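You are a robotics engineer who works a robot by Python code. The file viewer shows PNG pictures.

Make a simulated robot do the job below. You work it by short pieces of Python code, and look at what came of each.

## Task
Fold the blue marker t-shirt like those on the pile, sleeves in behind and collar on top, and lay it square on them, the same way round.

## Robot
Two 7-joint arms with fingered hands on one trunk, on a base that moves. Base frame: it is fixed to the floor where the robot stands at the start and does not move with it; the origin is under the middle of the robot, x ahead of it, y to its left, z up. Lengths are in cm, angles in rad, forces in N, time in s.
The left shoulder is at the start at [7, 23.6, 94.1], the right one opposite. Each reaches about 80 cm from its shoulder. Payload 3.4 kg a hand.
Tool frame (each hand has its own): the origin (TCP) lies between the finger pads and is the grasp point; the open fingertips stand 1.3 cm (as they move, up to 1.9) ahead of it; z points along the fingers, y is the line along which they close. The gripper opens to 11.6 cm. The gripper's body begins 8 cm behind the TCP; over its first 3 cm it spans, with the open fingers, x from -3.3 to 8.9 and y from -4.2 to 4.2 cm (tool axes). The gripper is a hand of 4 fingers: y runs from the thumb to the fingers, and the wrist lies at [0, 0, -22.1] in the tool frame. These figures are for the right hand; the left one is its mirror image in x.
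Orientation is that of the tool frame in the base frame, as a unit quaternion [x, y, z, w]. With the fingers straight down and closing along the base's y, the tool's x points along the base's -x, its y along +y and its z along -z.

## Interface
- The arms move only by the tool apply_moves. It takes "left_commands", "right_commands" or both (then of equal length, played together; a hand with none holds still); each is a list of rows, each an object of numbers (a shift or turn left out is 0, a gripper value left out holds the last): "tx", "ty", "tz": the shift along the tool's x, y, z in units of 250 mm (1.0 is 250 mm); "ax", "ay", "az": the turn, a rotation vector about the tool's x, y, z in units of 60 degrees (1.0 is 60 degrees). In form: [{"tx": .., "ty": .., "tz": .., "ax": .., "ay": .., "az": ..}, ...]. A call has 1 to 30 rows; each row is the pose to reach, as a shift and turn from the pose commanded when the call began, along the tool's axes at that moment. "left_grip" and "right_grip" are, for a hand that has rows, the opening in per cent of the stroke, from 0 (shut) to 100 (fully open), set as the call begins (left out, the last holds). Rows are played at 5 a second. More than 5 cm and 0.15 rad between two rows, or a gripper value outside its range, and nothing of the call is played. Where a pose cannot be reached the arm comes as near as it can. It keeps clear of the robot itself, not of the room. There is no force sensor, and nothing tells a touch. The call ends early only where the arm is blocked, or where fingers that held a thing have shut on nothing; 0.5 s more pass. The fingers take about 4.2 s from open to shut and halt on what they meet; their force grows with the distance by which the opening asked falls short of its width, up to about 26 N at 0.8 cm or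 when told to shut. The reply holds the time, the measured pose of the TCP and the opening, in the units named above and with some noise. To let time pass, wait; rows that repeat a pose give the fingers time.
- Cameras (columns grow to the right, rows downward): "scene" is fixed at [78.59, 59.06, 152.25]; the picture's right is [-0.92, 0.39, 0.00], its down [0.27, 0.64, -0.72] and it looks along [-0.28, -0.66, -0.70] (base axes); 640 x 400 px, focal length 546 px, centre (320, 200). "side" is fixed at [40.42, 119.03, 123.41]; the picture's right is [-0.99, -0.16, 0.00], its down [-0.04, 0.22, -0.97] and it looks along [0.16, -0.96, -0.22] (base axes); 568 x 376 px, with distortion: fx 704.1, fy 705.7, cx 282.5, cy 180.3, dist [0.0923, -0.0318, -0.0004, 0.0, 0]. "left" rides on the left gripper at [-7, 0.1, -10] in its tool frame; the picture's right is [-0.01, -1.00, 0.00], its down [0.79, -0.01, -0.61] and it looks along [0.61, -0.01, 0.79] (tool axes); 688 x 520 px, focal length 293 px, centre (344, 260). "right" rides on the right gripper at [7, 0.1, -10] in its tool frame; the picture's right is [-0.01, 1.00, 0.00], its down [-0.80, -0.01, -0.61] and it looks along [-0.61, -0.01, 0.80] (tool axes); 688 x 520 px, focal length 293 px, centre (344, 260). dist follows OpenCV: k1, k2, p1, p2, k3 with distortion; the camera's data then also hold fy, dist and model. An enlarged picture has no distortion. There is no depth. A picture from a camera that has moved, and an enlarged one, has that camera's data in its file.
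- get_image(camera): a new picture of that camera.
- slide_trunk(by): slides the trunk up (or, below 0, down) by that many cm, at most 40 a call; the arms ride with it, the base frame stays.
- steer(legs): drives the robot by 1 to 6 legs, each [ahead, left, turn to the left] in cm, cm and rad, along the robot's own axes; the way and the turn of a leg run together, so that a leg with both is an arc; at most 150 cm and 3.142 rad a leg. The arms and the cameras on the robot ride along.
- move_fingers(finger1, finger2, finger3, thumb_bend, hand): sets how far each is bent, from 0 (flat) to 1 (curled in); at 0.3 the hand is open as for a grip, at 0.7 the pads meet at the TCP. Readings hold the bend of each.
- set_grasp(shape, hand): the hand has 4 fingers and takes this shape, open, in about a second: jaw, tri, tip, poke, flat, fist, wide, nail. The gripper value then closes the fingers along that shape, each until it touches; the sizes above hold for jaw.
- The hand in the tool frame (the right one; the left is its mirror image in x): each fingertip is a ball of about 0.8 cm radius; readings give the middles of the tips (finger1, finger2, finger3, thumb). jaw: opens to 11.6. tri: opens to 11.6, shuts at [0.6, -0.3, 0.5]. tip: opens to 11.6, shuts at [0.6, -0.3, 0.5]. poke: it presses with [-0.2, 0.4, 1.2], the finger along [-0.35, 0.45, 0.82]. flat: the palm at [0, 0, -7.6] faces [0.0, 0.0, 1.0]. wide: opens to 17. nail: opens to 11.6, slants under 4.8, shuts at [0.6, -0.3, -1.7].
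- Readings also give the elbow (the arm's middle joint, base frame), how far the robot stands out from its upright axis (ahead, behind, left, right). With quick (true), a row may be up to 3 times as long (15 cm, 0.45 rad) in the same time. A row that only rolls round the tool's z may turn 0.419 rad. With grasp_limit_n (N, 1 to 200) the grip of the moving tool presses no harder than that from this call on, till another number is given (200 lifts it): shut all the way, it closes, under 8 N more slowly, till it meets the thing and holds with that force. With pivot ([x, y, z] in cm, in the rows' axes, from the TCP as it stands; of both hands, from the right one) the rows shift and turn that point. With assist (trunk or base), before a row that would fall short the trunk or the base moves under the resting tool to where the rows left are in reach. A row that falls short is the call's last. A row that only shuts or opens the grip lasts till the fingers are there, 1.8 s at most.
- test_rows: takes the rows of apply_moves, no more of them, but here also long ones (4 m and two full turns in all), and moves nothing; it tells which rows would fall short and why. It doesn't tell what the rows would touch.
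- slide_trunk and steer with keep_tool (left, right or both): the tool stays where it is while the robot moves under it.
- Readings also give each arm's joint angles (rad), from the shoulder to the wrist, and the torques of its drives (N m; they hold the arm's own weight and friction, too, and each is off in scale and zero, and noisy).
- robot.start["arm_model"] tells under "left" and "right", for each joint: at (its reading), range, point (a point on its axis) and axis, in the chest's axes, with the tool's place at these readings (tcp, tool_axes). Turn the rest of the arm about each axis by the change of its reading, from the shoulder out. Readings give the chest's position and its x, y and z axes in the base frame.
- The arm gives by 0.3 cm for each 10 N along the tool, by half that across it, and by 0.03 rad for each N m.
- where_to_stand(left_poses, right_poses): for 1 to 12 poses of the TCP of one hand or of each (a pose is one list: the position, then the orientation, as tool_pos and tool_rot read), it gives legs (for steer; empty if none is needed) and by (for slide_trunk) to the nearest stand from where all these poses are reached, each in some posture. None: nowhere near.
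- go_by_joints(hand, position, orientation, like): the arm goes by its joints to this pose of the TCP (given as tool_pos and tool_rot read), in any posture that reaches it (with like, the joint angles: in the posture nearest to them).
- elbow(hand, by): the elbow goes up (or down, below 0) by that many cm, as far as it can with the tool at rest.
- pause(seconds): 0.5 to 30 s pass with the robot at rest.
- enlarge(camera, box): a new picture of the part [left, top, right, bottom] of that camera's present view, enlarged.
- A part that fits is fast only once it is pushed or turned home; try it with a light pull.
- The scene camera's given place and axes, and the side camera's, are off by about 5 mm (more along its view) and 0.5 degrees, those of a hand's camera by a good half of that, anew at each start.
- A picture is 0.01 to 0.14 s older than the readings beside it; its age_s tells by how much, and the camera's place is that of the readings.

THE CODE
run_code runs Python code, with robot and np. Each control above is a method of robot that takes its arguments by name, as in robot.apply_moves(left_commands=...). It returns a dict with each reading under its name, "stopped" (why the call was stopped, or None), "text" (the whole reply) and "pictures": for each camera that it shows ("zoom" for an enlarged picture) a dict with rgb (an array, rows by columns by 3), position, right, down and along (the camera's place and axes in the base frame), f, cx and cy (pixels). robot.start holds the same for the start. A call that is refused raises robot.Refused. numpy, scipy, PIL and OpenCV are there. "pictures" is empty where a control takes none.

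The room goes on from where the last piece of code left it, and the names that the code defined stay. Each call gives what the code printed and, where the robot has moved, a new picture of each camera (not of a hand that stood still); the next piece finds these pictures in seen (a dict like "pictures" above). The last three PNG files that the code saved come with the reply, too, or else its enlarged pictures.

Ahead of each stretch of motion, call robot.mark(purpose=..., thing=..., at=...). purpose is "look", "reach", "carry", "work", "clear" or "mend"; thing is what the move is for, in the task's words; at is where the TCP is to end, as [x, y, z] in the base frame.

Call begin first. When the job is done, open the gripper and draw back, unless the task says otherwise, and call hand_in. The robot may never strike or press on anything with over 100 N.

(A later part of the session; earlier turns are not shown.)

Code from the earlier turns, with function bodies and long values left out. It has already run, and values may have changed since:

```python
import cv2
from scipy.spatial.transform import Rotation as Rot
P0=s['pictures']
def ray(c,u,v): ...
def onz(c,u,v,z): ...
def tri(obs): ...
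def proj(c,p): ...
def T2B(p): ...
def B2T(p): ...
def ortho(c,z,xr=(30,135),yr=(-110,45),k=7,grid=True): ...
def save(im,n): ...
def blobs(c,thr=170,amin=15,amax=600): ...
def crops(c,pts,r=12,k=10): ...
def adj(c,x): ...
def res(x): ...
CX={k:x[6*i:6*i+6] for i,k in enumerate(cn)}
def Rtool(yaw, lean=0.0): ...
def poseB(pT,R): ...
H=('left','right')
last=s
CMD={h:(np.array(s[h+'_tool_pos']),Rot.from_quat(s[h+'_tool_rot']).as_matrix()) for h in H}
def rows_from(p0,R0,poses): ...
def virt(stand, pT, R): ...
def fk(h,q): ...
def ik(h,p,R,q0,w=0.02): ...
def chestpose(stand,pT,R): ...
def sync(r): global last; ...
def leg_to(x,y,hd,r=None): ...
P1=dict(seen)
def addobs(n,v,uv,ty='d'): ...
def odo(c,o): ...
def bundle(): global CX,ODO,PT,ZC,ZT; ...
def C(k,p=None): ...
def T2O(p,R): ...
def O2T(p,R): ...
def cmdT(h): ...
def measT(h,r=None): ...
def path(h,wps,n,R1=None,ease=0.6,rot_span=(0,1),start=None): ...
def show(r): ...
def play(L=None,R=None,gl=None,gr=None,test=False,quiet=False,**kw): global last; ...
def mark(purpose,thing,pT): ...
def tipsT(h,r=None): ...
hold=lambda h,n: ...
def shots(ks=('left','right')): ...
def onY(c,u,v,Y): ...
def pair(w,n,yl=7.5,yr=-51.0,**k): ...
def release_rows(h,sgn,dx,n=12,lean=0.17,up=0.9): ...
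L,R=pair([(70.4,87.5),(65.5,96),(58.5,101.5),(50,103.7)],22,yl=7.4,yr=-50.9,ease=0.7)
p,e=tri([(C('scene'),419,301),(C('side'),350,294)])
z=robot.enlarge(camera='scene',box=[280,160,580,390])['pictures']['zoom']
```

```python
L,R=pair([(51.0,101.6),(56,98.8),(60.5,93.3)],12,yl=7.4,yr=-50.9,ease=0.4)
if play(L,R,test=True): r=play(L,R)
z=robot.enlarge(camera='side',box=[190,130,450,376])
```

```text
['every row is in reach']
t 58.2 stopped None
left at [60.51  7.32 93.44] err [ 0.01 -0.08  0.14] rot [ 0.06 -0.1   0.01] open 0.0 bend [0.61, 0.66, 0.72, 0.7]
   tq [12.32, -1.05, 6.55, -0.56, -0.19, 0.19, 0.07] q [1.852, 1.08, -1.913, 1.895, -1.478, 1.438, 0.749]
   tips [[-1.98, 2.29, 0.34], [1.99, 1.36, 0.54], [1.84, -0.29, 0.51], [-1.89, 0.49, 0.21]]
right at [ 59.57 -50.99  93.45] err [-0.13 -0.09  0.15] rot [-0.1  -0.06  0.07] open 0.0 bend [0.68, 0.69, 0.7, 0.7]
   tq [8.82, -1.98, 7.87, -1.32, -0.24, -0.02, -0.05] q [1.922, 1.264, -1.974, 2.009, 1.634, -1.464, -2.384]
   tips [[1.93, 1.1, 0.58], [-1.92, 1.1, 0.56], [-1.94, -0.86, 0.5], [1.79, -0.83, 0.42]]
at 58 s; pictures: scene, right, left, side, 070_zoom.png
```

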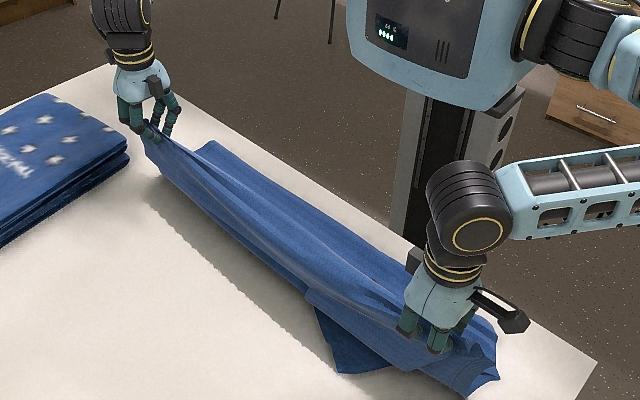

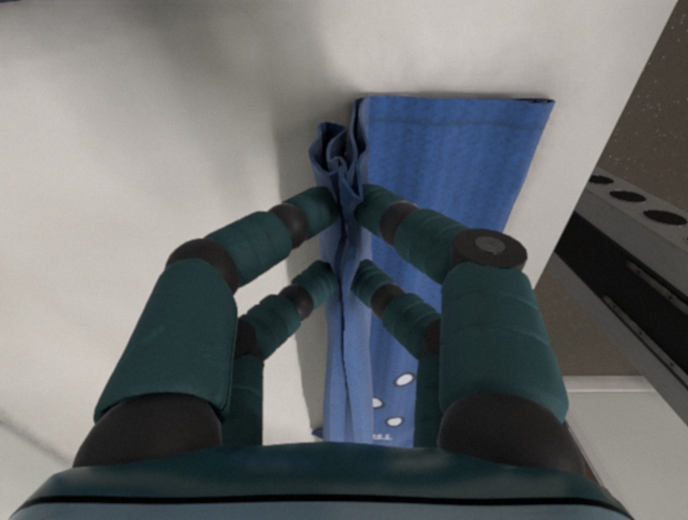

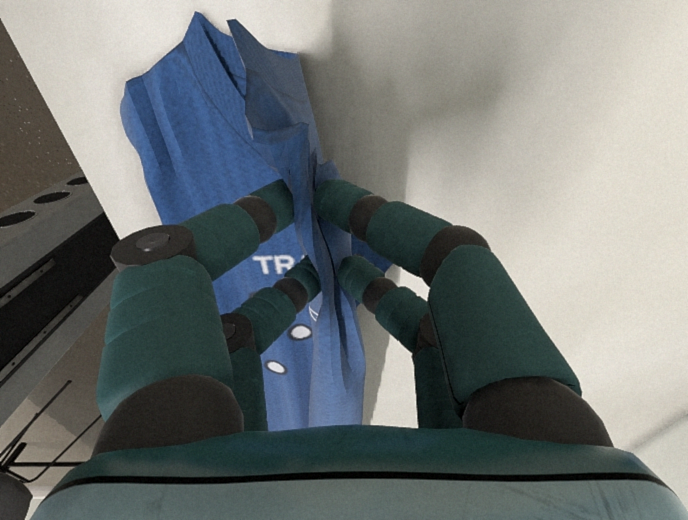

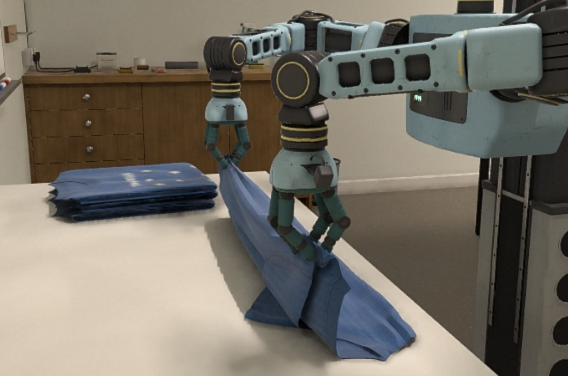

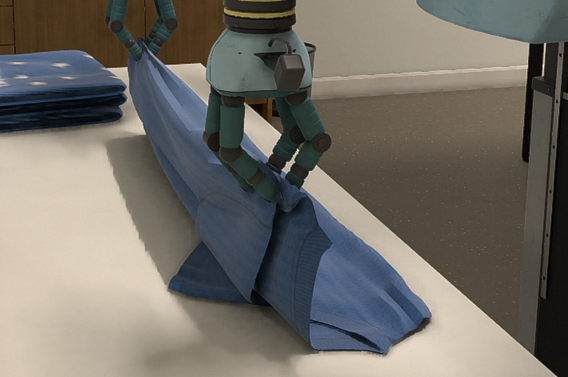

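```python
L,R=pair([(63.8,88.4),(68.3,84.7),(73.0,82.5)],14,yl=7.4,yr=-50.9,ease=0.6)
if play(L,R,test=True): r=play(L,R)
```

```text
['every row is in reach']
t 62.0 stopped None
left at [72.99  7.32 82.63] err [-0.01 -0.08  0.13] rot [-0.1  -0.06 -0.08] open 0.0 bend [0.61, 0.66, 0.72, 0.7]
   tq [17.5, 0.36, 5.35, -1.0, -0.22, 0.09, 0.09] q [1.539, 0.62, -1.92, 1.114, -1.426, 1.225, 0.435]
   tips [[-1.98, 2.29, 0.34], [1.99, 1.36, 0.54], [1.84, -0.29, 0.51], [-1.89, 0.49, 0.21]]
right at [ 72.11 -50.98  82.7 ] err [-0.09 -0.08  0.2 ] rot [-0.1  -0.06  0.07] open 0.0 bend [0.68, 0.69, 0.7, 0.7]
   tq [14.49, 0.95, 6.44, -1.31, -0.29, 0.11, 0.01] q [1.576, 0.812, -1.953, 1.293, 1.679, -1.206, -2.644]
   tips [[1.93, 1.1, 0.58], [-1.92, 1.1, 0.56], [-1.94, -0.86, 0.5], [1.79, -0.83, 0.42]]
at 62 s; pictures: scene, right, left, side
```

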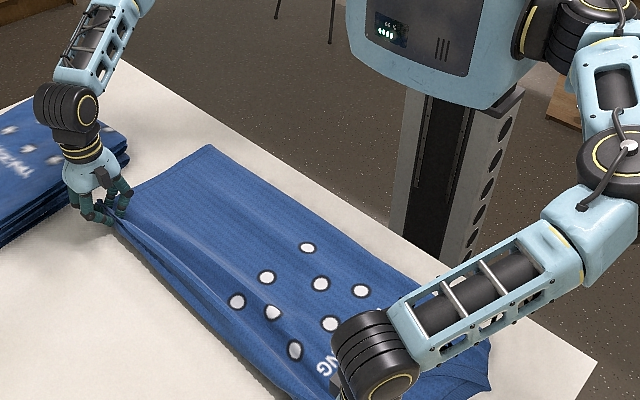

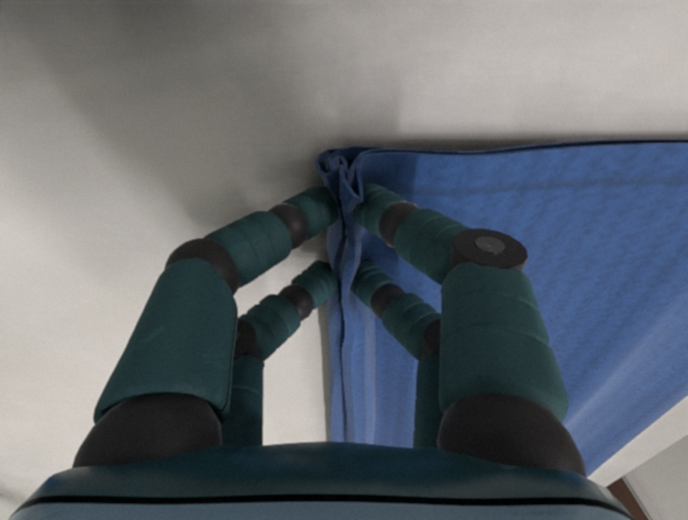

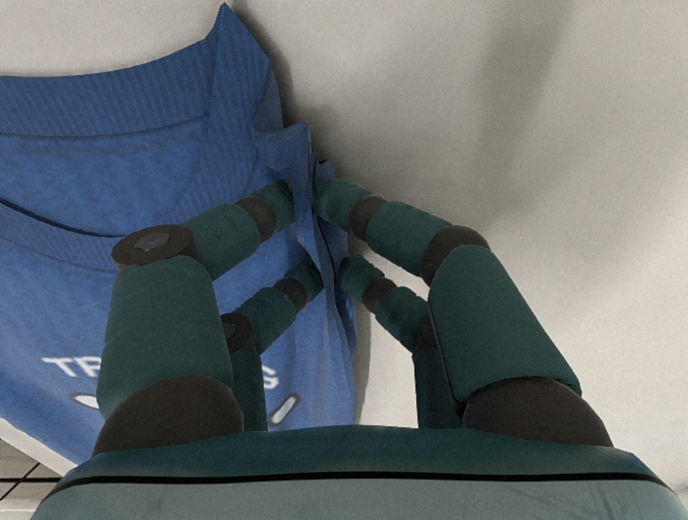

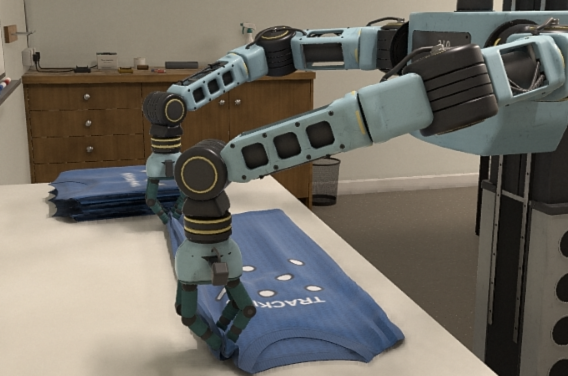

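```python
L=release_rows('left',1,3.6);R=release_rows('right',1,4.3)
for rows in (L,R):
    p,Rm=rows[-1]
    for dx,dz in ((0.8,0.4),(1.4,1.2),(1.7,2.8),(1.7,5.0)): rows.append((p+[dx,0,dz],Rot.from_euler('y',-0.04*dx).as_matrix()@Rm))
if play(L,R,test=True):
    mark('clear','blue marker t-shirt, let go of the far fold',L[-1][0])
    r=play(L,R,60,60)
```

```text
['every row is in reach']
t 65.9 stopped None
left at [78.33  7.42 88.56] err [0.03 0.02 0.16] rot [-0.    0.1  -0.07] open 7.05 bend [0.46, 0.46, 0.46, 0.45]
   tq [18.08, -0.63, 6.03, -1.3, -0.1, 0.08, -0.03] q [1.649, 0.654, -1.909, 1.173, -1.511, 1.115, 0.487]
   tips [[-1.85, 4.32, 0.46], [1.87, 4.4, 0.5], [1.92, -4.24, 0.39], [-1.95, -4.26, 0.51]]
right at [ 78.12 -50.97  88.56] err [-0.08 -0.07  0.16] rot [-0.03  0.09  0.18] open 6.93 bend [0.46, 0.46, 0.46, 0.46]
   tq [14.72, -0.57, 7.21, -1.74, -0.09, 0.14, -0.02] q [1.688, 0.819, -1.948, 1.3, 1.607, -1.103, -2.616]
   tips [[1.84, 4.28, 0.49], [-1.87, 4.28, 0.56], [-1.96, -4.37, 0.41], [1.87, -4.29, 0.39]]
at 66 s; pictures: scene, right, left, side
```

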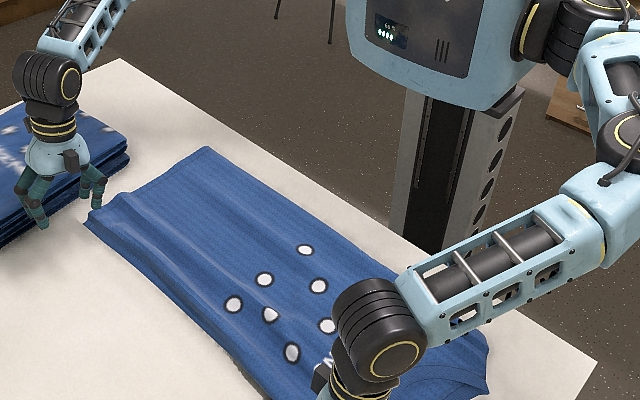

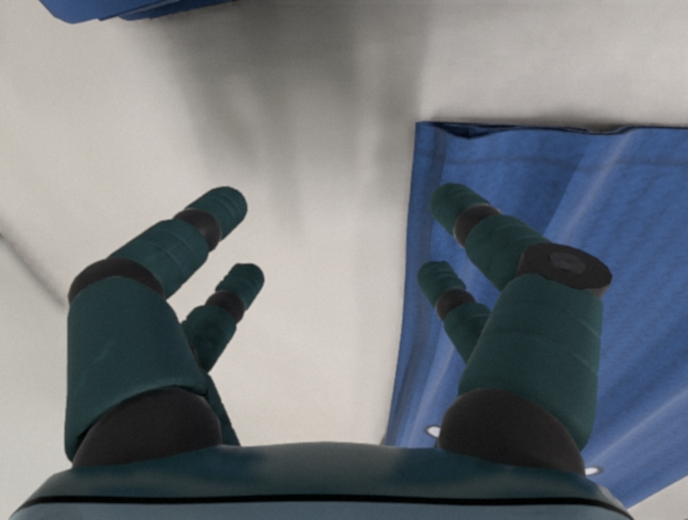

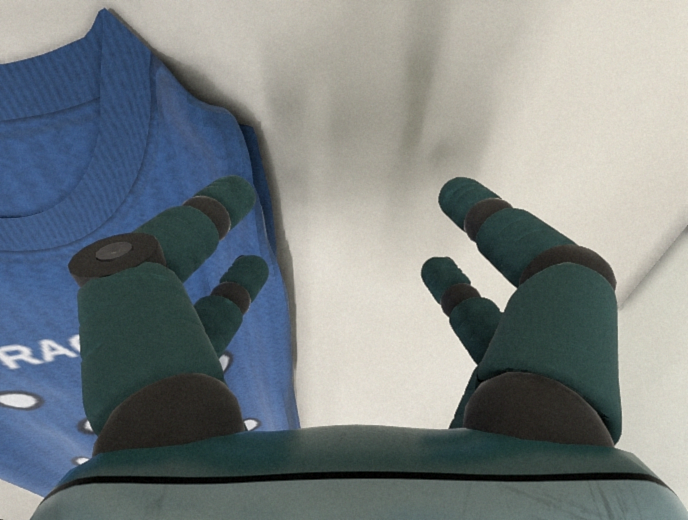

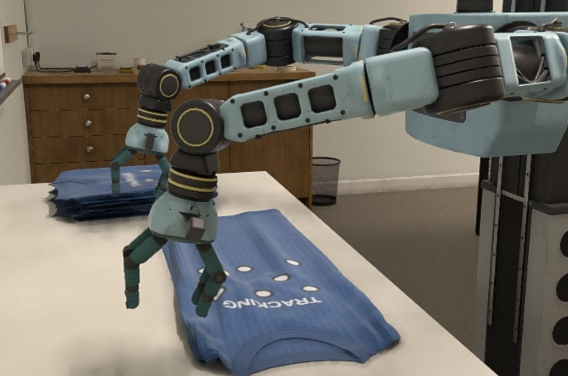

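```python
P4=dict(seen)
save(np.hstack([ortho(C(k),81.2,(38,85),(-62,22),8) for k in ['scene','side']]),'flat.png')
z=robot.enlarge(camera='side',box=[150,195,420,376])['pictures']['zoom'];save(z['rgb'],'z1.png')
z=robot.enlarge(camera='scene',box=[70,130,400,400])['pictures']['zoom'];save(z['rgb'],'z2.png')
print([(float(b[0]),float(b[1]),int(b[2])) for b in blobs(seen['scene'],150,15,400) if b[1]>200 and 200<b[0]<350])
print([(float(b[0]),float(b[1]),int(b[2])) for b in blobs(seen['side'],130,5,200) if 250<b[1]<300 and 190<b[0]<340])
```

```text
[(304.9, 249.5, 88), (264.2, 279.0, 122), (318.1, 285.9, 129), (233.1, 304.2, 143), (269.9, 314.0, 124), (327.1, 325.7, 151), (291.6, 352.4, 145), (328.4, 361.4, 60), (316.5, 365.8, 17)]
[(292.6, 262.2, 45), (244.0, 268.7, 52), (200.9, 270.5, 14), (226.5, 272.7, 20), (281.1, 277.9, 61), (309.8, 288.2, 56), (218.7, 293.2, 39), (263.0, 293.3, 72)]
at 66 s; pictures: flat.png, z1.png, z2.png
```

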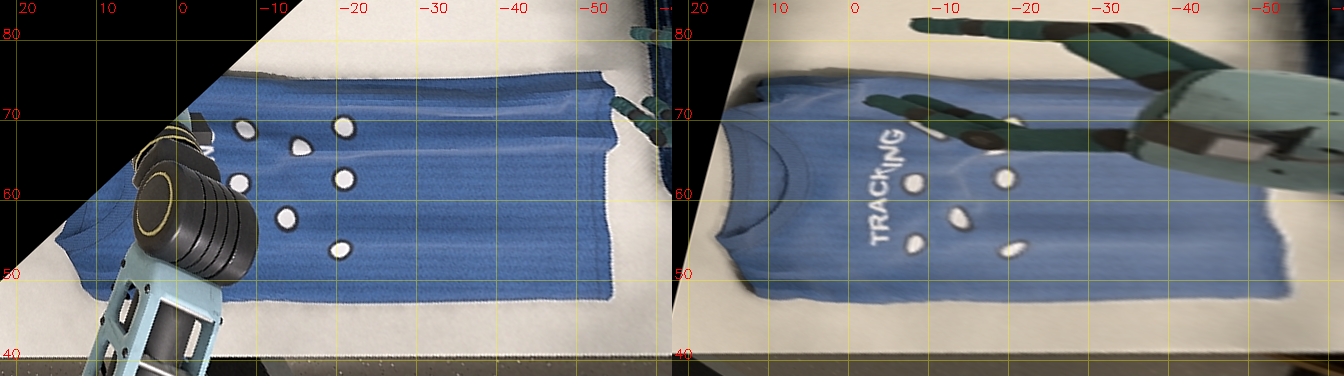

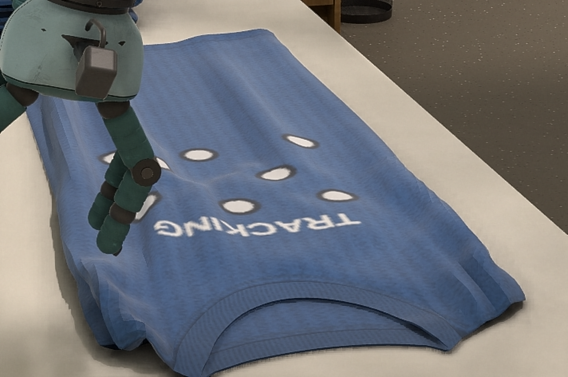

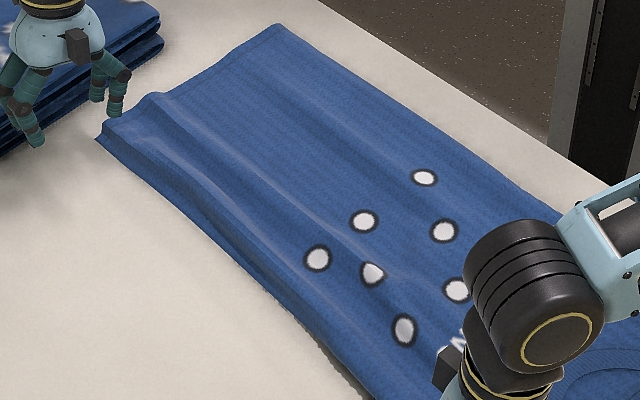

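```python
ODO_keep=ODO.copy()
c0=adj(P0['right'],CX['right'])
im=cv2.resize(P0['right']['rgb'],None,fx=2,fy=2,interpolation=cv2.INTER_CUBIC)
im=np.clip((im/255.)**0.6*255,0,255).astype('u1')
for X,Y in ((45,-93),(45,18)):
    uv=proj(c0,[T2B((X,Y,z)) for z in (0,20,40,60,76)]);print(uv)
    for u,v,_ in uv: cv2.circle(im,(int(2*u),int(2*v)),4,(255,0,0),1)
save(im[:760],'legs.png')
cs=adj(P0['scene'],CX['scene']);cd=adj(P0['side'],CX['side']);c1=C('right',P1)
save(np.hstack([ortho(c,85.3,(52,104),(-96,-52),9) for c in (cs,cd,c1)]),'pile.png')
```

```text
[[204.93 172.79 123.89]
 [184.53 193.02 108.  ]
 [157.08 220.22  92.11]
 [118.19 258.77  76.22]
 [ 73.07 303.5   63.51]]
[[473.13  33.97  95.63]
 [498.93  33.71  79.74]
 [537.57  33.31  63.85]
 [601.82  32.66  47.96]
 [694.91  31.7   35.25]]
at 66 s; pictures: legs.png, pile.png
```

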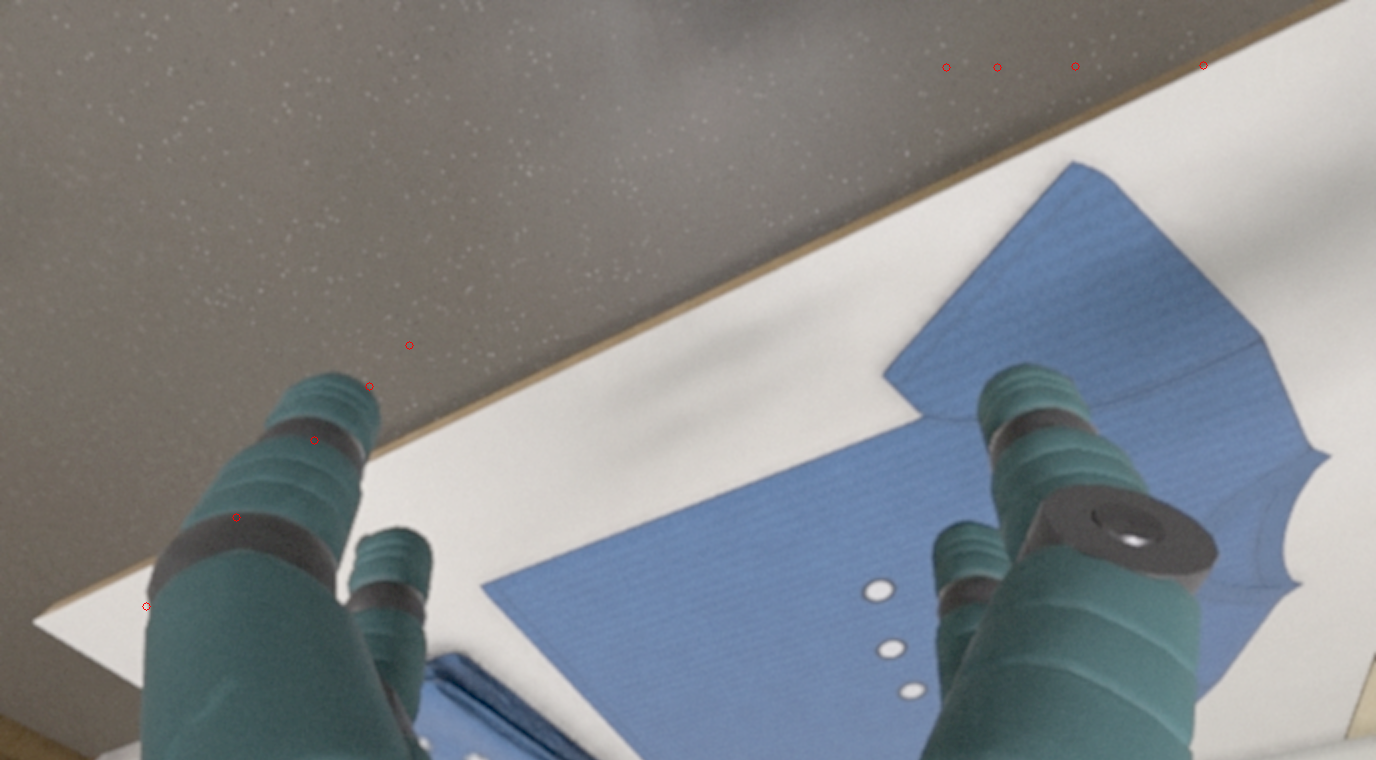

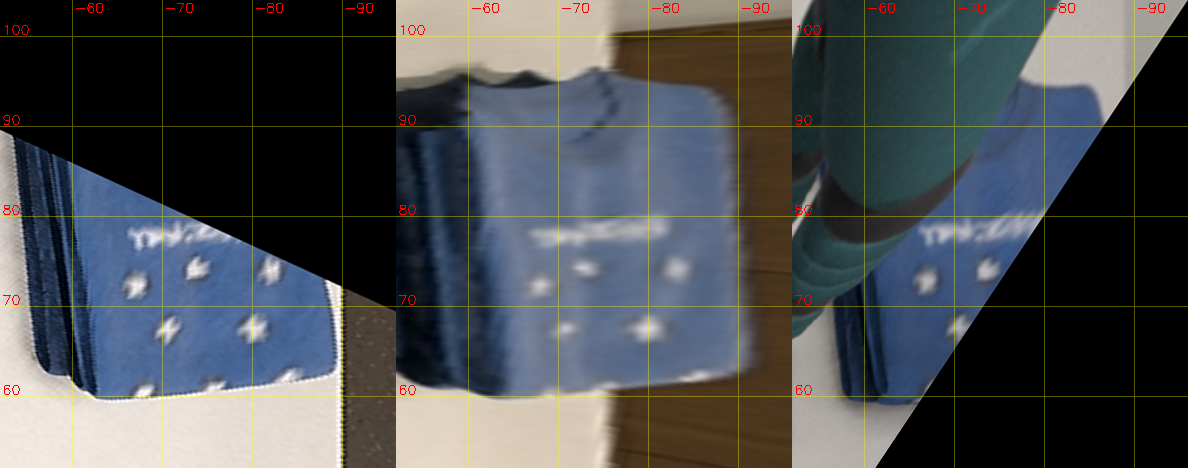

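```python
YM=-21.5
GL=np.array([51.3,YM,0]);GR=np.array([71.7,YM,0]);RL=Rtool(np.pi);RR=Rtool(0)
L=path('left',[(66,-4,90),GL+[1.5,2,87.5],GL+[0,0,84.5]],20,RL,rot_span=(0,0.9),ease=0.7)
R=path('right',[(76,-38,90),GR+[0.3,-2,87.5],GR+[0,0,84.5]],20,RR,rot_span=(0,0.9),ease=0.7)
L2=[(GL+[0,0,z],RL) for z in (81.3,90,102)];R2=[(GR+[0,0,z],RR) for z in (81.3,90,102)]
play(L+L2,R+R2,test=True)
def standT(r=None):
    x,y,hd=(r or last)['robot x, y, heading'];p,Rm=O2T([x,y,0],Rot.from_euler('z',hd).as_matrix())
    return (p[0],p[1],np.arctan2(Rm[1,0],Rm[0,0]),(r or last)['chest position'][2]-94.11)
st=standT();print(st)
for h,p,Rm in (('left',GL+[0,0,82],RL),('right',GR+[0,0,82],RR)):
    q,e=ik(h,*chestpose(st,p,Rm),np.array(last[h+'_joint angles']),w=0.3);print(h,q,e,fk(h,q)[2][[1,3,5]]+[st[0],st[1],94.1+st[3]])
```

```text
['every row is in reach']
(np.float64(16.007009922641107), np.float64(-21.46258129223794), np.float64(0.04046361288011526), 22.090000000000003)
left [ 2.1  -0.17 -2.42  1.83 -1.03  0.62  3.  ] 0.03844095492965074 [[ 22.81   2.1  116.23]
 [ 46.83  -4.41 127.93]
 [ 51.11 -22.98 104.14]]
right [ 1.48  0.05 -1.88  0.9   1.7  -1.27 -0.68] 0.009131019292353486 [[ 22.81 -45.12 116.2 ]
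 [ 50.07 -43.71 112.87]
 [ 71.46 -23.81 104.14]]
at 66 s; pictures: scene, side
```

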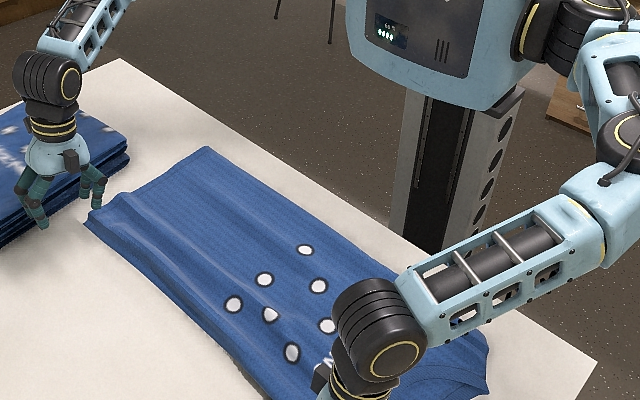

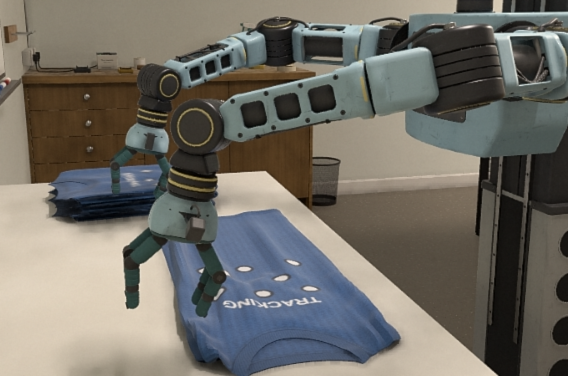

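```python
mark('reach','blue marker t-shirt, middle of the folded strip at both edges',GL+[0,0,81.7])
r=play(L,R,66,66);print(r['left_elbow'],r['right_elbow'],r['chest position'])
```

```text
t 70.5 stopped None
left at [ 51.3  -21.53  84.63] err [ 0.   -0.03  0.13] rot [-0.02 -0.11  0.05] open 7.68 bend [0.44, 0.44, 0.44, 0.43]
   tq [12.89, 1.98, 3.77, -2.19, -0.06, 0.12, 0.04] q [2.159, -0.105, -2.361, 1.888, -1.038, 0.686, 3.021]
   tips [[-1.92, 4.67, 0.47], [1.94, 4.65, 0.5], [1.83, -4.55, 0.45], [-1.89, -4.7, 0.45]]
right at [ 71.61 -21.56  84.69] err [-0.09 -0.06  0.19] rot [ 0.06 -0.25  0.05] open 7.48 bend [0.44, 0.44, 0.44, 0.44]
   tq [15.8, 0.65, 5.89, -1.38, -0.04, 0.09, -0.02] q [1.569, 0.079, -1.915, 0.991, 1.758, -1.278, -0.648]
   tips [[1.82, 4.58, 0.5], [-1.93, 4.63, 0.51], [-1.89, -4.67, 0.33], [1.92, -4.61, 0.43]]
[42.2, 17.2, 129.4] [64.3, -18.5, 115.1] [23.5, -13.08, 116.12]
at 70 s; pictures: scene, right, left, side
```

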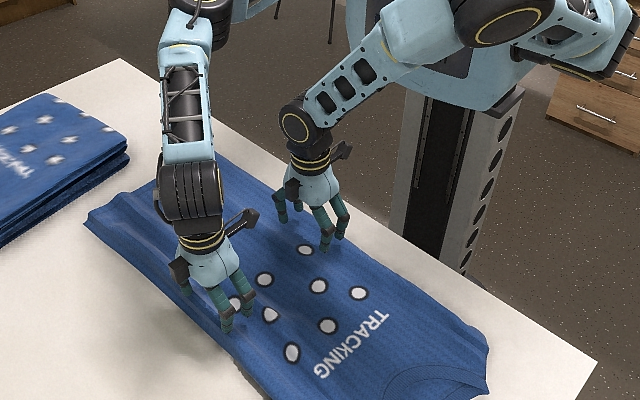

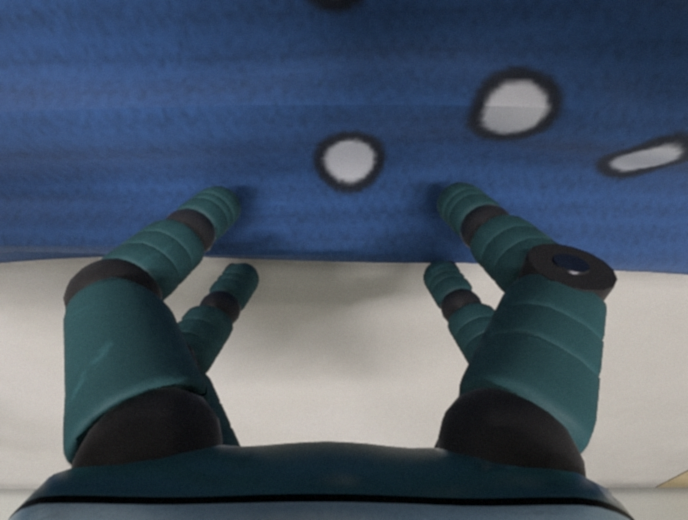

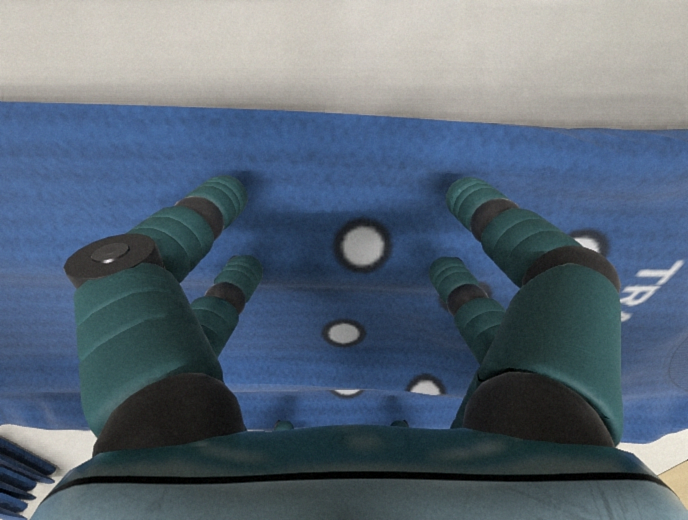

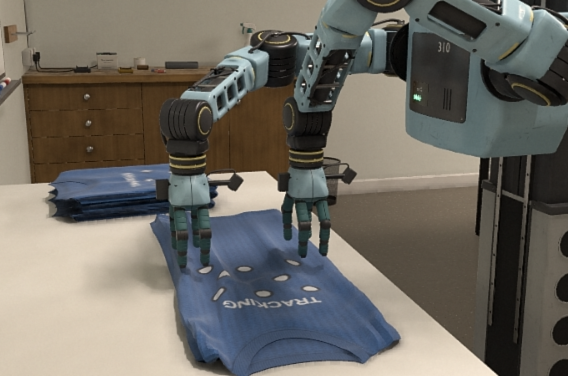

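```python
for n,o in dict(d3=[(C('right'),349.5,160),(C('scene',P4),233.1,304.2)],d7=[(C('right'),516,103),(C('scene'),269.9,314)],d1=[(C('left'),362,245),(C('scene'),304.9,249.5),(C('side'),292.6,262.2)],d2=[(C('left'),343,332),(C('scene'),264.2,279),(C('side'),244,268.7)]).items():
    p,e=tri(o);print(n,B2T(p),e)
for z in (80.6,81.2,81.8): print(z,'far edge',B2T(onz(C('right'),344,260,z)),'near edge',B2T(onz(C('left'),344,115,z)))
print('scene far edge',[B2T(onz(C('scene',P4),u,v,80.6)) for u,v in ((180,302),(205,322),(225,343))])
print(tipsT('left'),tipsT('right'))
z=robot.enlarge(camera='side',box=[130,200,310,376])['pictures']['zoom'];save(z['rgb'],'z1.png')
z=robot.enlarge(camera='scene',box=[130,240,330,400])['pictures']['zoom'];save(z['rgb'],'z2.png')
```

```text
d3 [ 69.23 -21.09  81.16] [0.12, 0.12]
d7 [ 66.94 -14.99  82.24] [0.04, 0.04]
d1 [ 53.84 -20.47  81.21] [0.02, 0.03, 0.04]
d2 [ 62.32 -21.43  80.46] [0.02, 0.02, 0.03]
80.6 far edge [ 75.49 -21.5   80.6 ] near edge [ 47.37 -21.54  80.6 ]
81.2 far edge [ 75.02 -21.5   81.2 ] near edge [ 47.25 -21.55  81.2 ]
81.8 far edge [ 74.56 -21.49  81.8 ] near edge [ 47.13 -21.55  81.8 ]
scene far edge [array([ 74.31, -27.65,  80.6 ]), array([ 73.93, -21.98,  80.6 ]), array([ 74.19, -17.05,  80.6 ])]
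[[ 49.39 -26.2   84.16]
 [ 53.25 -26.18  84.14]
 [ 53.13 -16.98  84.18]
 [ 49.41 -16.83  84.17]] [[ 69.79 -16.99  84.19]
 [ 73.54 -16.93  84.19]
 [ 73.51 -26.23  84.36]
 [ 69.7  -26.18  84.25]]
at 70 s; pictures: z1.png, z2.png
```

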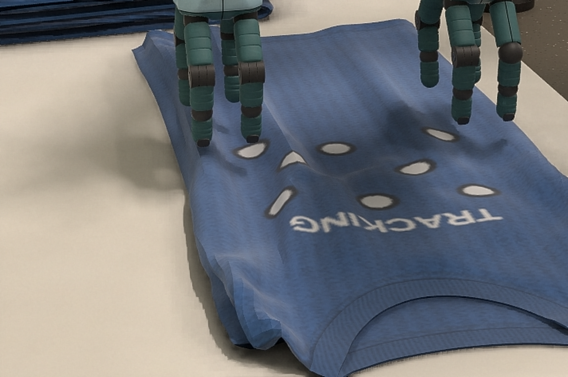

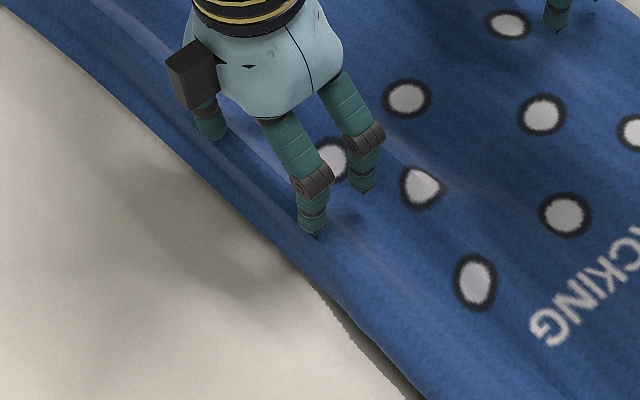

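```python
GL=np.array([51.2,YM,0]);GR=np.array([71.2,YM,0])
L=[(GL+[0,0,z],RL) for z in (83.9,83.0,82.2,81.7,81.4,81.3)];R=[(GR+[dx,0,z],RR) for dx,z in ((0.3,83.9),(0.1,83.0),(0,82.2),(0,81.7),(0,81.4),(0,81.3))]
if play(L,R,test=True): r=play(L,R)
```

```text
['every row is in reach']
t 71.9 stopped None
left at [ 51.15 -21.55  81.68] err [-0.05 -0.05  0.38] rot [-0.05 -0.22  0.05] open 7.66 bend [0.44, 0.44, 0.44, 0.44]
   tq [10.31, 1.77, 2.52, -1.86, 0.0, 0.26, -0.08] q [2.117, -0.185, -2.435, 1.85, -1.033, 0.599, 3.026]
   tips [[-1.92, 4.67, 0.47], [1.94, 4.65, 0.5], [1.83, -4.55, 0.45], [-1.89, -4.7, 0.45]]
right at [ 71.14 -21.63  81.74] err [-0.06 -0.13  0.44] rot [ 0.15 -0.38 -0.09] open 7.48 bend [0.44, 0.44, 0.44, 0.44]
   tq [12.24, -0.4, 4.29, -1.11, 0.22, -0.07, -0.04] q [1.511, 0.068, -1.934, 0.97, 1.728, -1.229, -0.644]
   tips [[1.82, 4.58, 0.5], [-1.92, 4.62, 0.4], [-1.89, -4.67, 0.33], [1.92, -4.61, 0.43]]
at 72 s; pictures: scene, right, left, side
```

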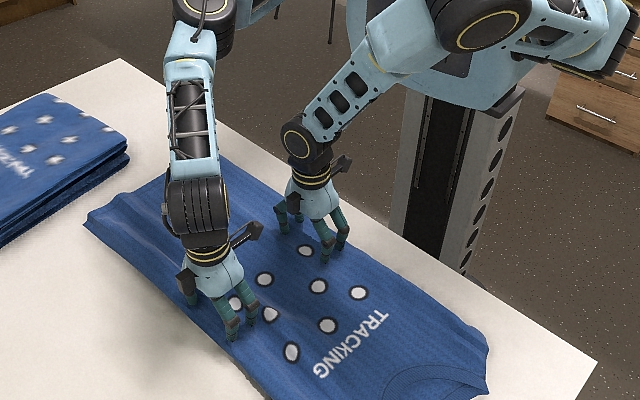

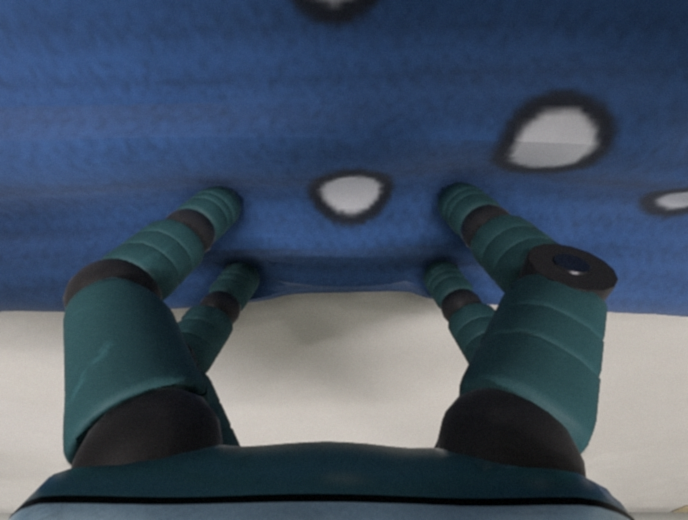

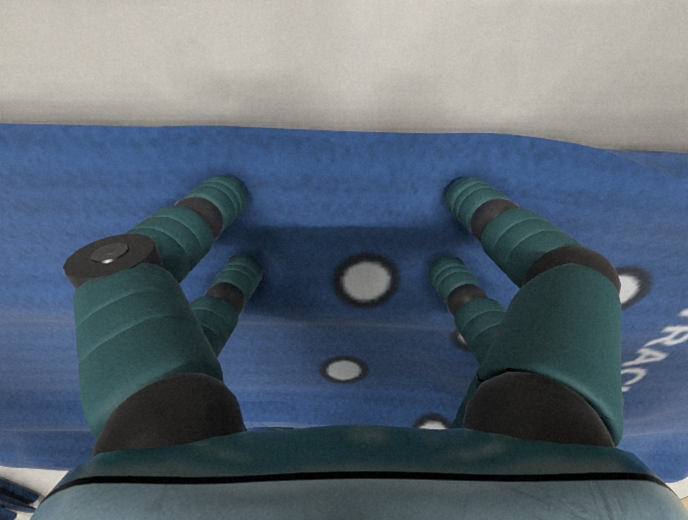

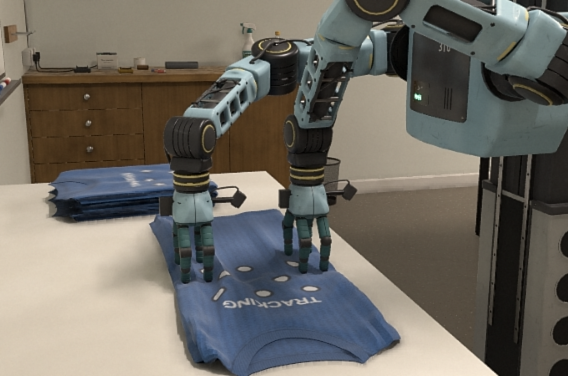

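```python
r=play(hold('left',13),hold('right',13),0,0)
z=robot.enlarge(camera='scene',box=[150,190,390,370])['pictures']['zoom'];save(z['rgb'],'z1.png')
z=robot.enlarge(camera='left',box=[220,60,470,300])['pictures']['zoom'];save(z['rgb'],'z2.png')
```

```text
t 78.1 stopped None
left at [ 51.19 -21.54  81.68] err [-0.01 -0.04  0.38] rot [-0.1  -0.45  0.05] open 1.88 bend [0.69, 0.68, 0.71, 0.65]
   tq [10.33, 1.65, 2.83, -1.44, 0.05, 0.07, -0.03] q [2.119, -0.185, -2.435, 1.852, -1.035, 0.595, 3.028]
   tips [[-1.94, 1.07, 0.05], [1.93, 1.3, 0.21], [1.92, -0.98, 0.15], [-1.92, -1.0, 0.17]]
right at [ 71.1  -21.58  81.73] err [-0.1  -0.08  0.43] rot [ 0.2  -0.16  0.16] open 0.75 bend [0.6, 0.67, 0.71, 0.7]
   tq [13.03, 0.15, 4.08, -1.13, 0.02, -0.01, 0.03] q [1.51, 0.066, -1.932, 0.969, 1.73, -1.23, -0.649]
   tips [[1.89, 2.23, 0.45], [-1.86, 1.38, 0.11], [-1.93, -0.86, -0.06], [1.95, 0.25, 0.36]]
at 79 s; pictures: scene, right, left, side, z1.png, z2.png
```

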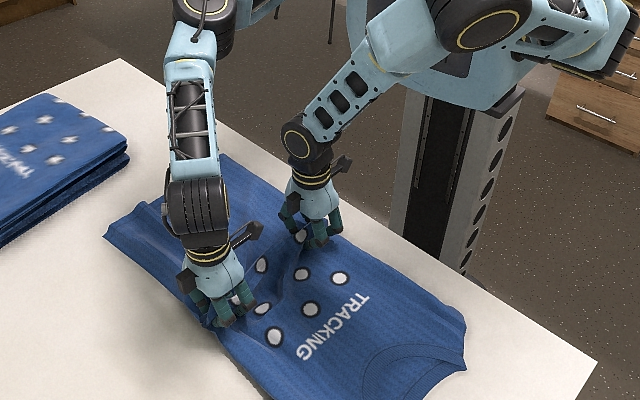

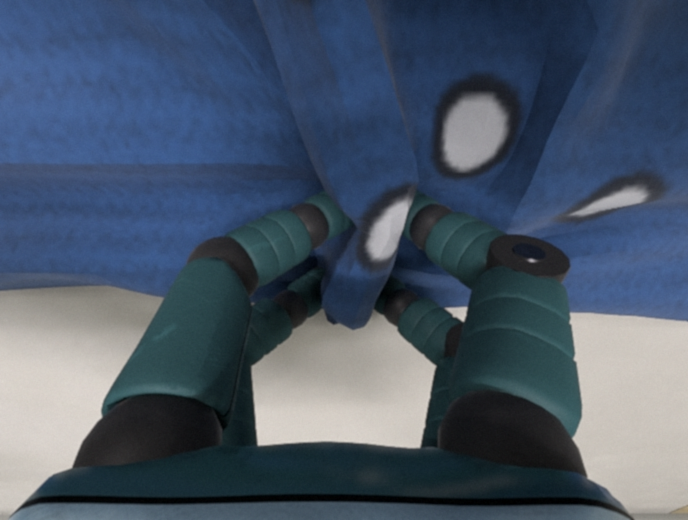

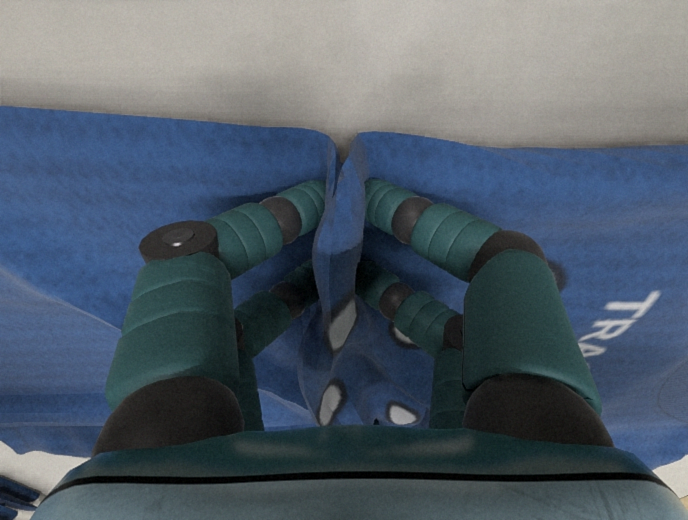

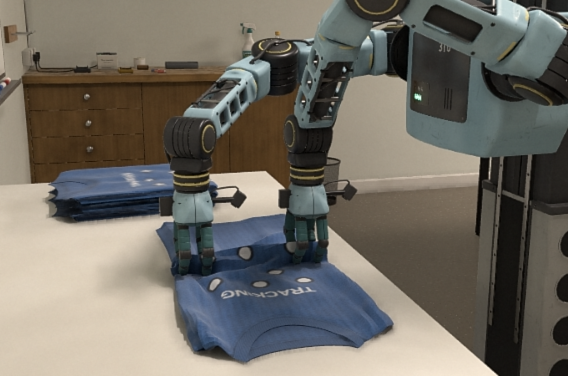

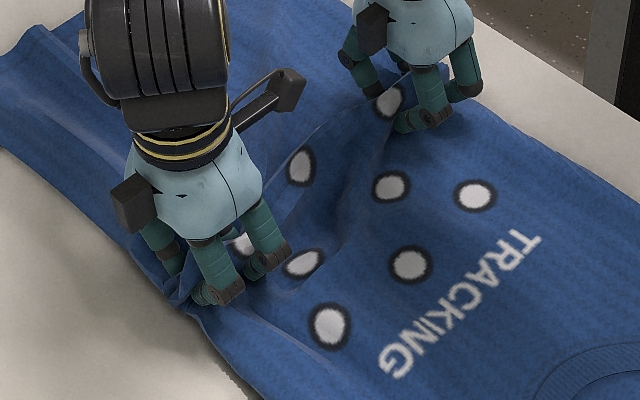

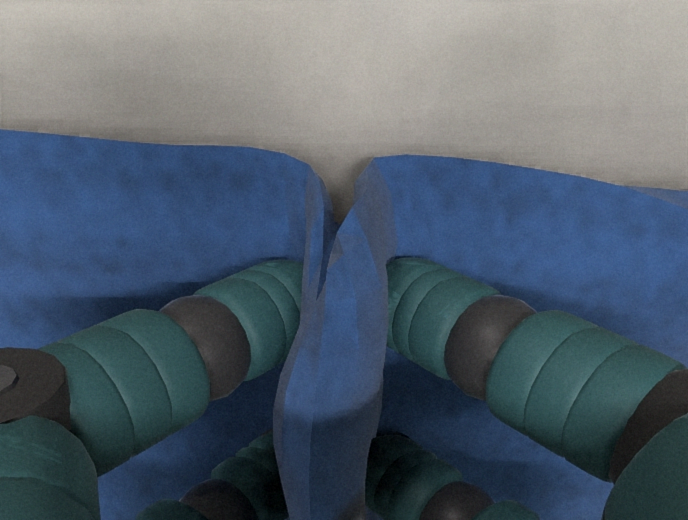

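```python
L=path('left',[(51.1,YM,86),(50.6,YM,102)],16,RL,ease=0.8);R=path('right',[(71.3,YM,86),(71.3,YM,102)],16,RR,ease=0.8)
if play(L,R,test=True):
    mark('work','blue marker t-shirt, lift by the middle to fold it in half',(50.6,YM,118))
    r=play(L,R)
```

```text
['every row is in reach']
t 85.3 stopped None
left at [ 50.55 -21.56 102.11] err [-0.05 -0.06  0.11] rot [-0.14 -0.09  0.05] open 1.8 bend [0.69, 0.68, 0.71, 0.65]
   tq [11.7, 2.07, 4.5, -4.57, 0.07, 0.24, 0.03] q [2.477, 0.141, -2.096, 1.925, -0.737, 1.077, 2.845]
   tips [[-1.94, 1.07, 0.05], [1.93, 1.3, 0.21], [1.92, -0.98, 0.15], [-1.92, -1.0, 0.17]]
right at [ 71.18 -21.53 102.13] err [-0.12 -0.03  0.13] rot [ 0.06 -0.25  0.05] open 0.67 bend [0.6, 0.67, 0.71, 0.7]
   tq [16.57, 0.86, 6.49, -3.17, 0.01, 0.02, 0.01] q [1.871, 0.117, -1.794, 1.038, 1.916, -1.562, -0.646]
   tips [[1.91, 2.18, 0.47], [-1.86, 1.38, 0.11], [-1.93, -0.86, -0.06], [1.95, 0.25, 0.36]]
at 85 s; pictures: scene, right, left, side
```

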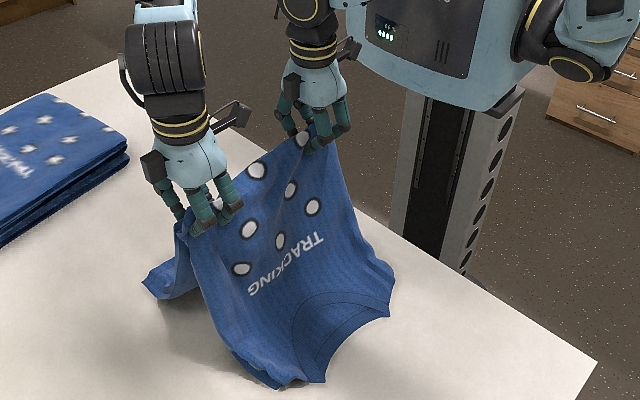

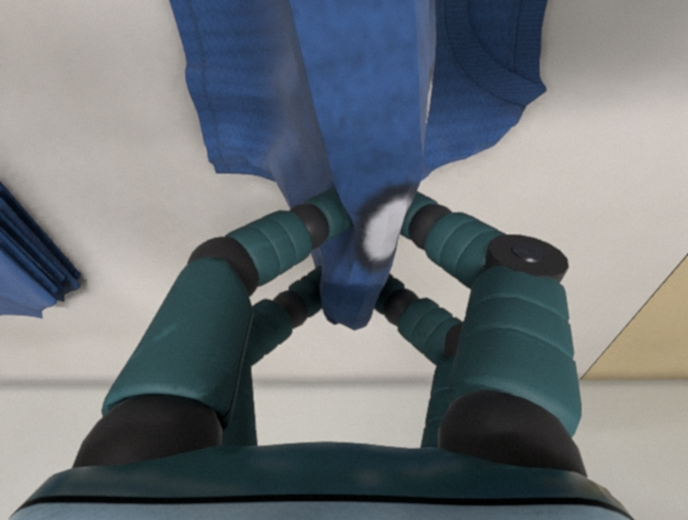

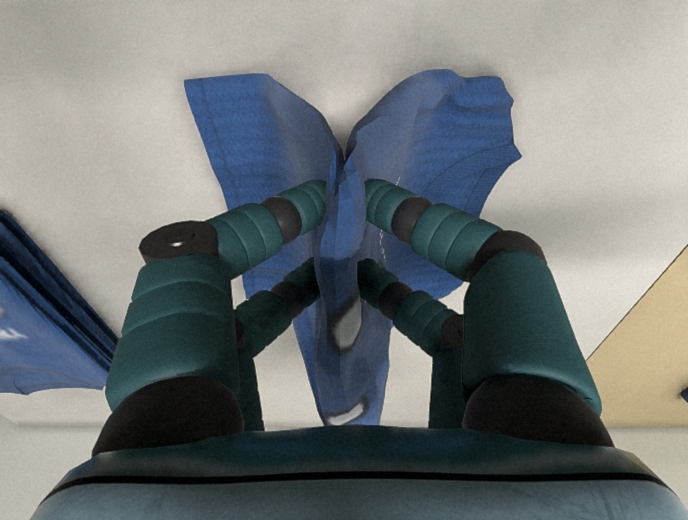

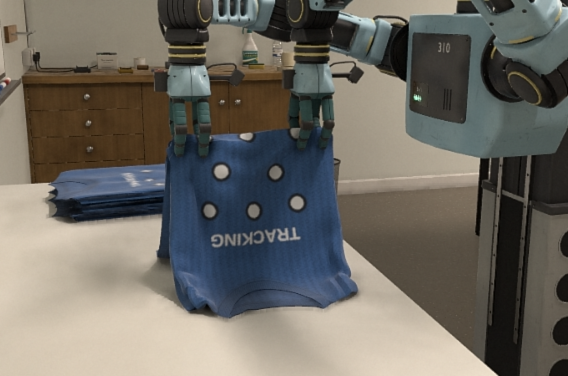

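```python
keep={h:CMD[h] for h in H};z0=last['chest position'][2]
r=robot.slide_trunk(by=16);last=r
dz=r['chest position'][2]-z0;print(dz)
for h in H: CMD[h]=(keep[h][0]+[0,0,dz],keep[h][1])
show(r)
```

```text
16.079999999999984
t 90.9 stopped None
left at [ 50.59 -21.53 118.03] err [-0.01 -0.03 -0.05] rot [-0.14 -0.09  0.05] open 1.8 bend [0.69, 0.68, 0.71, 0.65]
   tq [11.83, 2.84, 4.59, -4.67, 0.1, 0.24, -0.03] q [2.473, 0.141, -2.096, 1.929, -0.742, 1.075, 2.85]
   tips [[-1.94, 1.07, 0.05], [1.93, 1.3, 0.21], [1.92, -0.98, 0.15], [-1.92, -1.0, 0.17]]
right at [ 71.22 -21.53 118.12] err [-0.08 -0.03  0.04] rot [ 0.06 -0.25  0.05] open 0.67 bend [0.6, 0.67, 0.71, 0.7]
   tq [16.87, 1.66, 6.6, -2.56, 0.02, 0.03, 0.04] q [1.871, 0.117, -1.794, 1.044, 1.915, -1.56, -0.644]
   tips [[1.91, 2.18, 0.47], [-1.86, 1.38, 0.11], [-1.93, -0.86, -0.06], [1.95, 0.25, 0.36]]
at 91 s; pictures: scene, right, left, side
```

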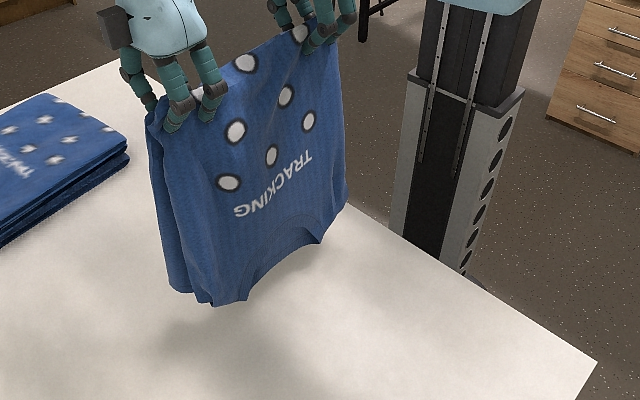

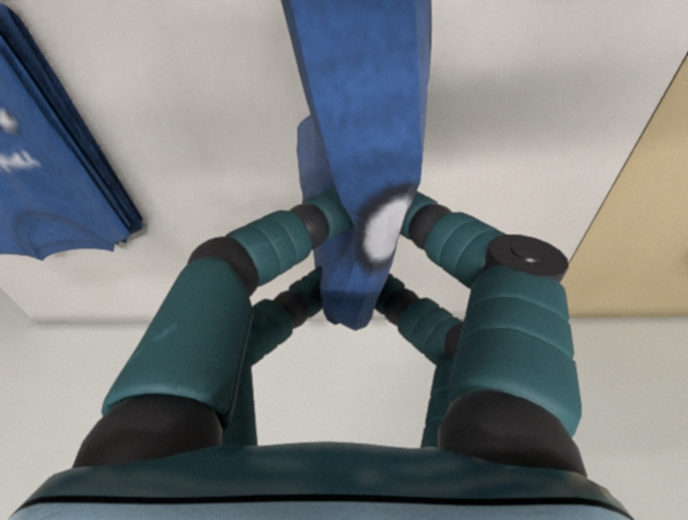

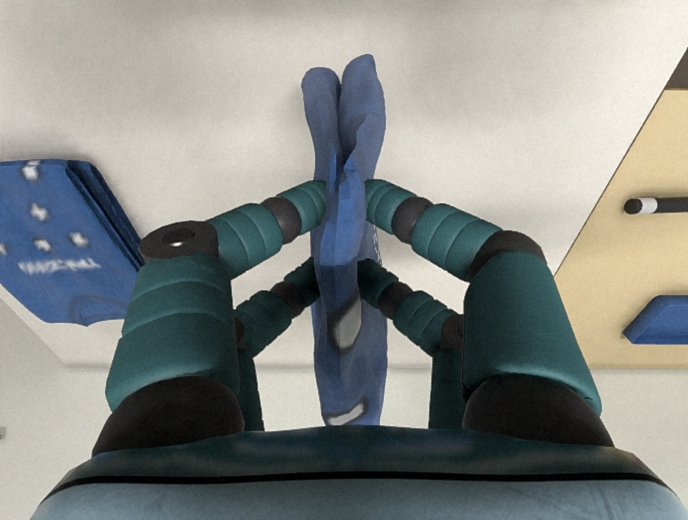

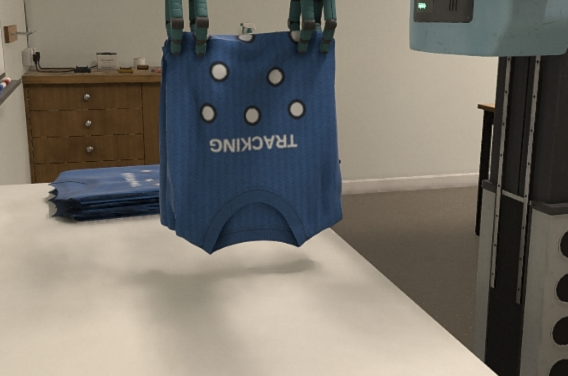

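```python
P5=dict(seen)
for n,o in dict(spikeF=[(C('scene'),247,301),(C('side'),210.5,254)],spikeN=[(C('scene'),320,244),(C('side'),299,247)],shN=[(C('scene'),348,199),(C('side'),342,219)],shF=[(C('scene'),213,306),(C('side'),176,236)],hemF=[(C('scene'),171,287),(C('side'),161,222)]).items():
    p,e=tri(o);print(n,B2T(p),e)
print('edges',[onY(C('side'),u,v,-21.5) for u,v in ((162,50),(160,150),(335,45),(339,150),(246,34))])
save(np.hstack([ortho(C(k),85.3,(52,104),(-96,-52),11) for k in ('left','right')]),'pile.png')
z=robot.enlarge(camera='scene',box=[110,60,390,320])['pictures']['zoom'];save(z['rgb'],'z1.png')
zl=robot.enlarge(camera='left',box=[0,145,200,345])['pictures']['zoom'];save(zl['rgb'],'z2.png')
```

```text
spikeF [ 68.77 -17.67  84.95] [0.06, 0.06]
spikeN [ 53.67 -17.21  85.06] [0.04, 0.04]
shN [ 45.85 -18.13  89.05] [0.09, 0.09]
shF [ 74.03 -18.5   88.29] [0.11, 0.11]
hemF [ 75.99 -24.98  88.84] [0.11, 0.11]
edges [array([ 74.96, -21.5 , 117.68]), array([ 75.9 , -21.5 , 101.93]), array([ 46.48, -21.5 , 118.23]), array([ 45.37, -21.5 , 100.49]), array([ 61.57, -21.5 , 120.09])]
at 94 s; pictures: pile.png, z1.png, z2.png
```

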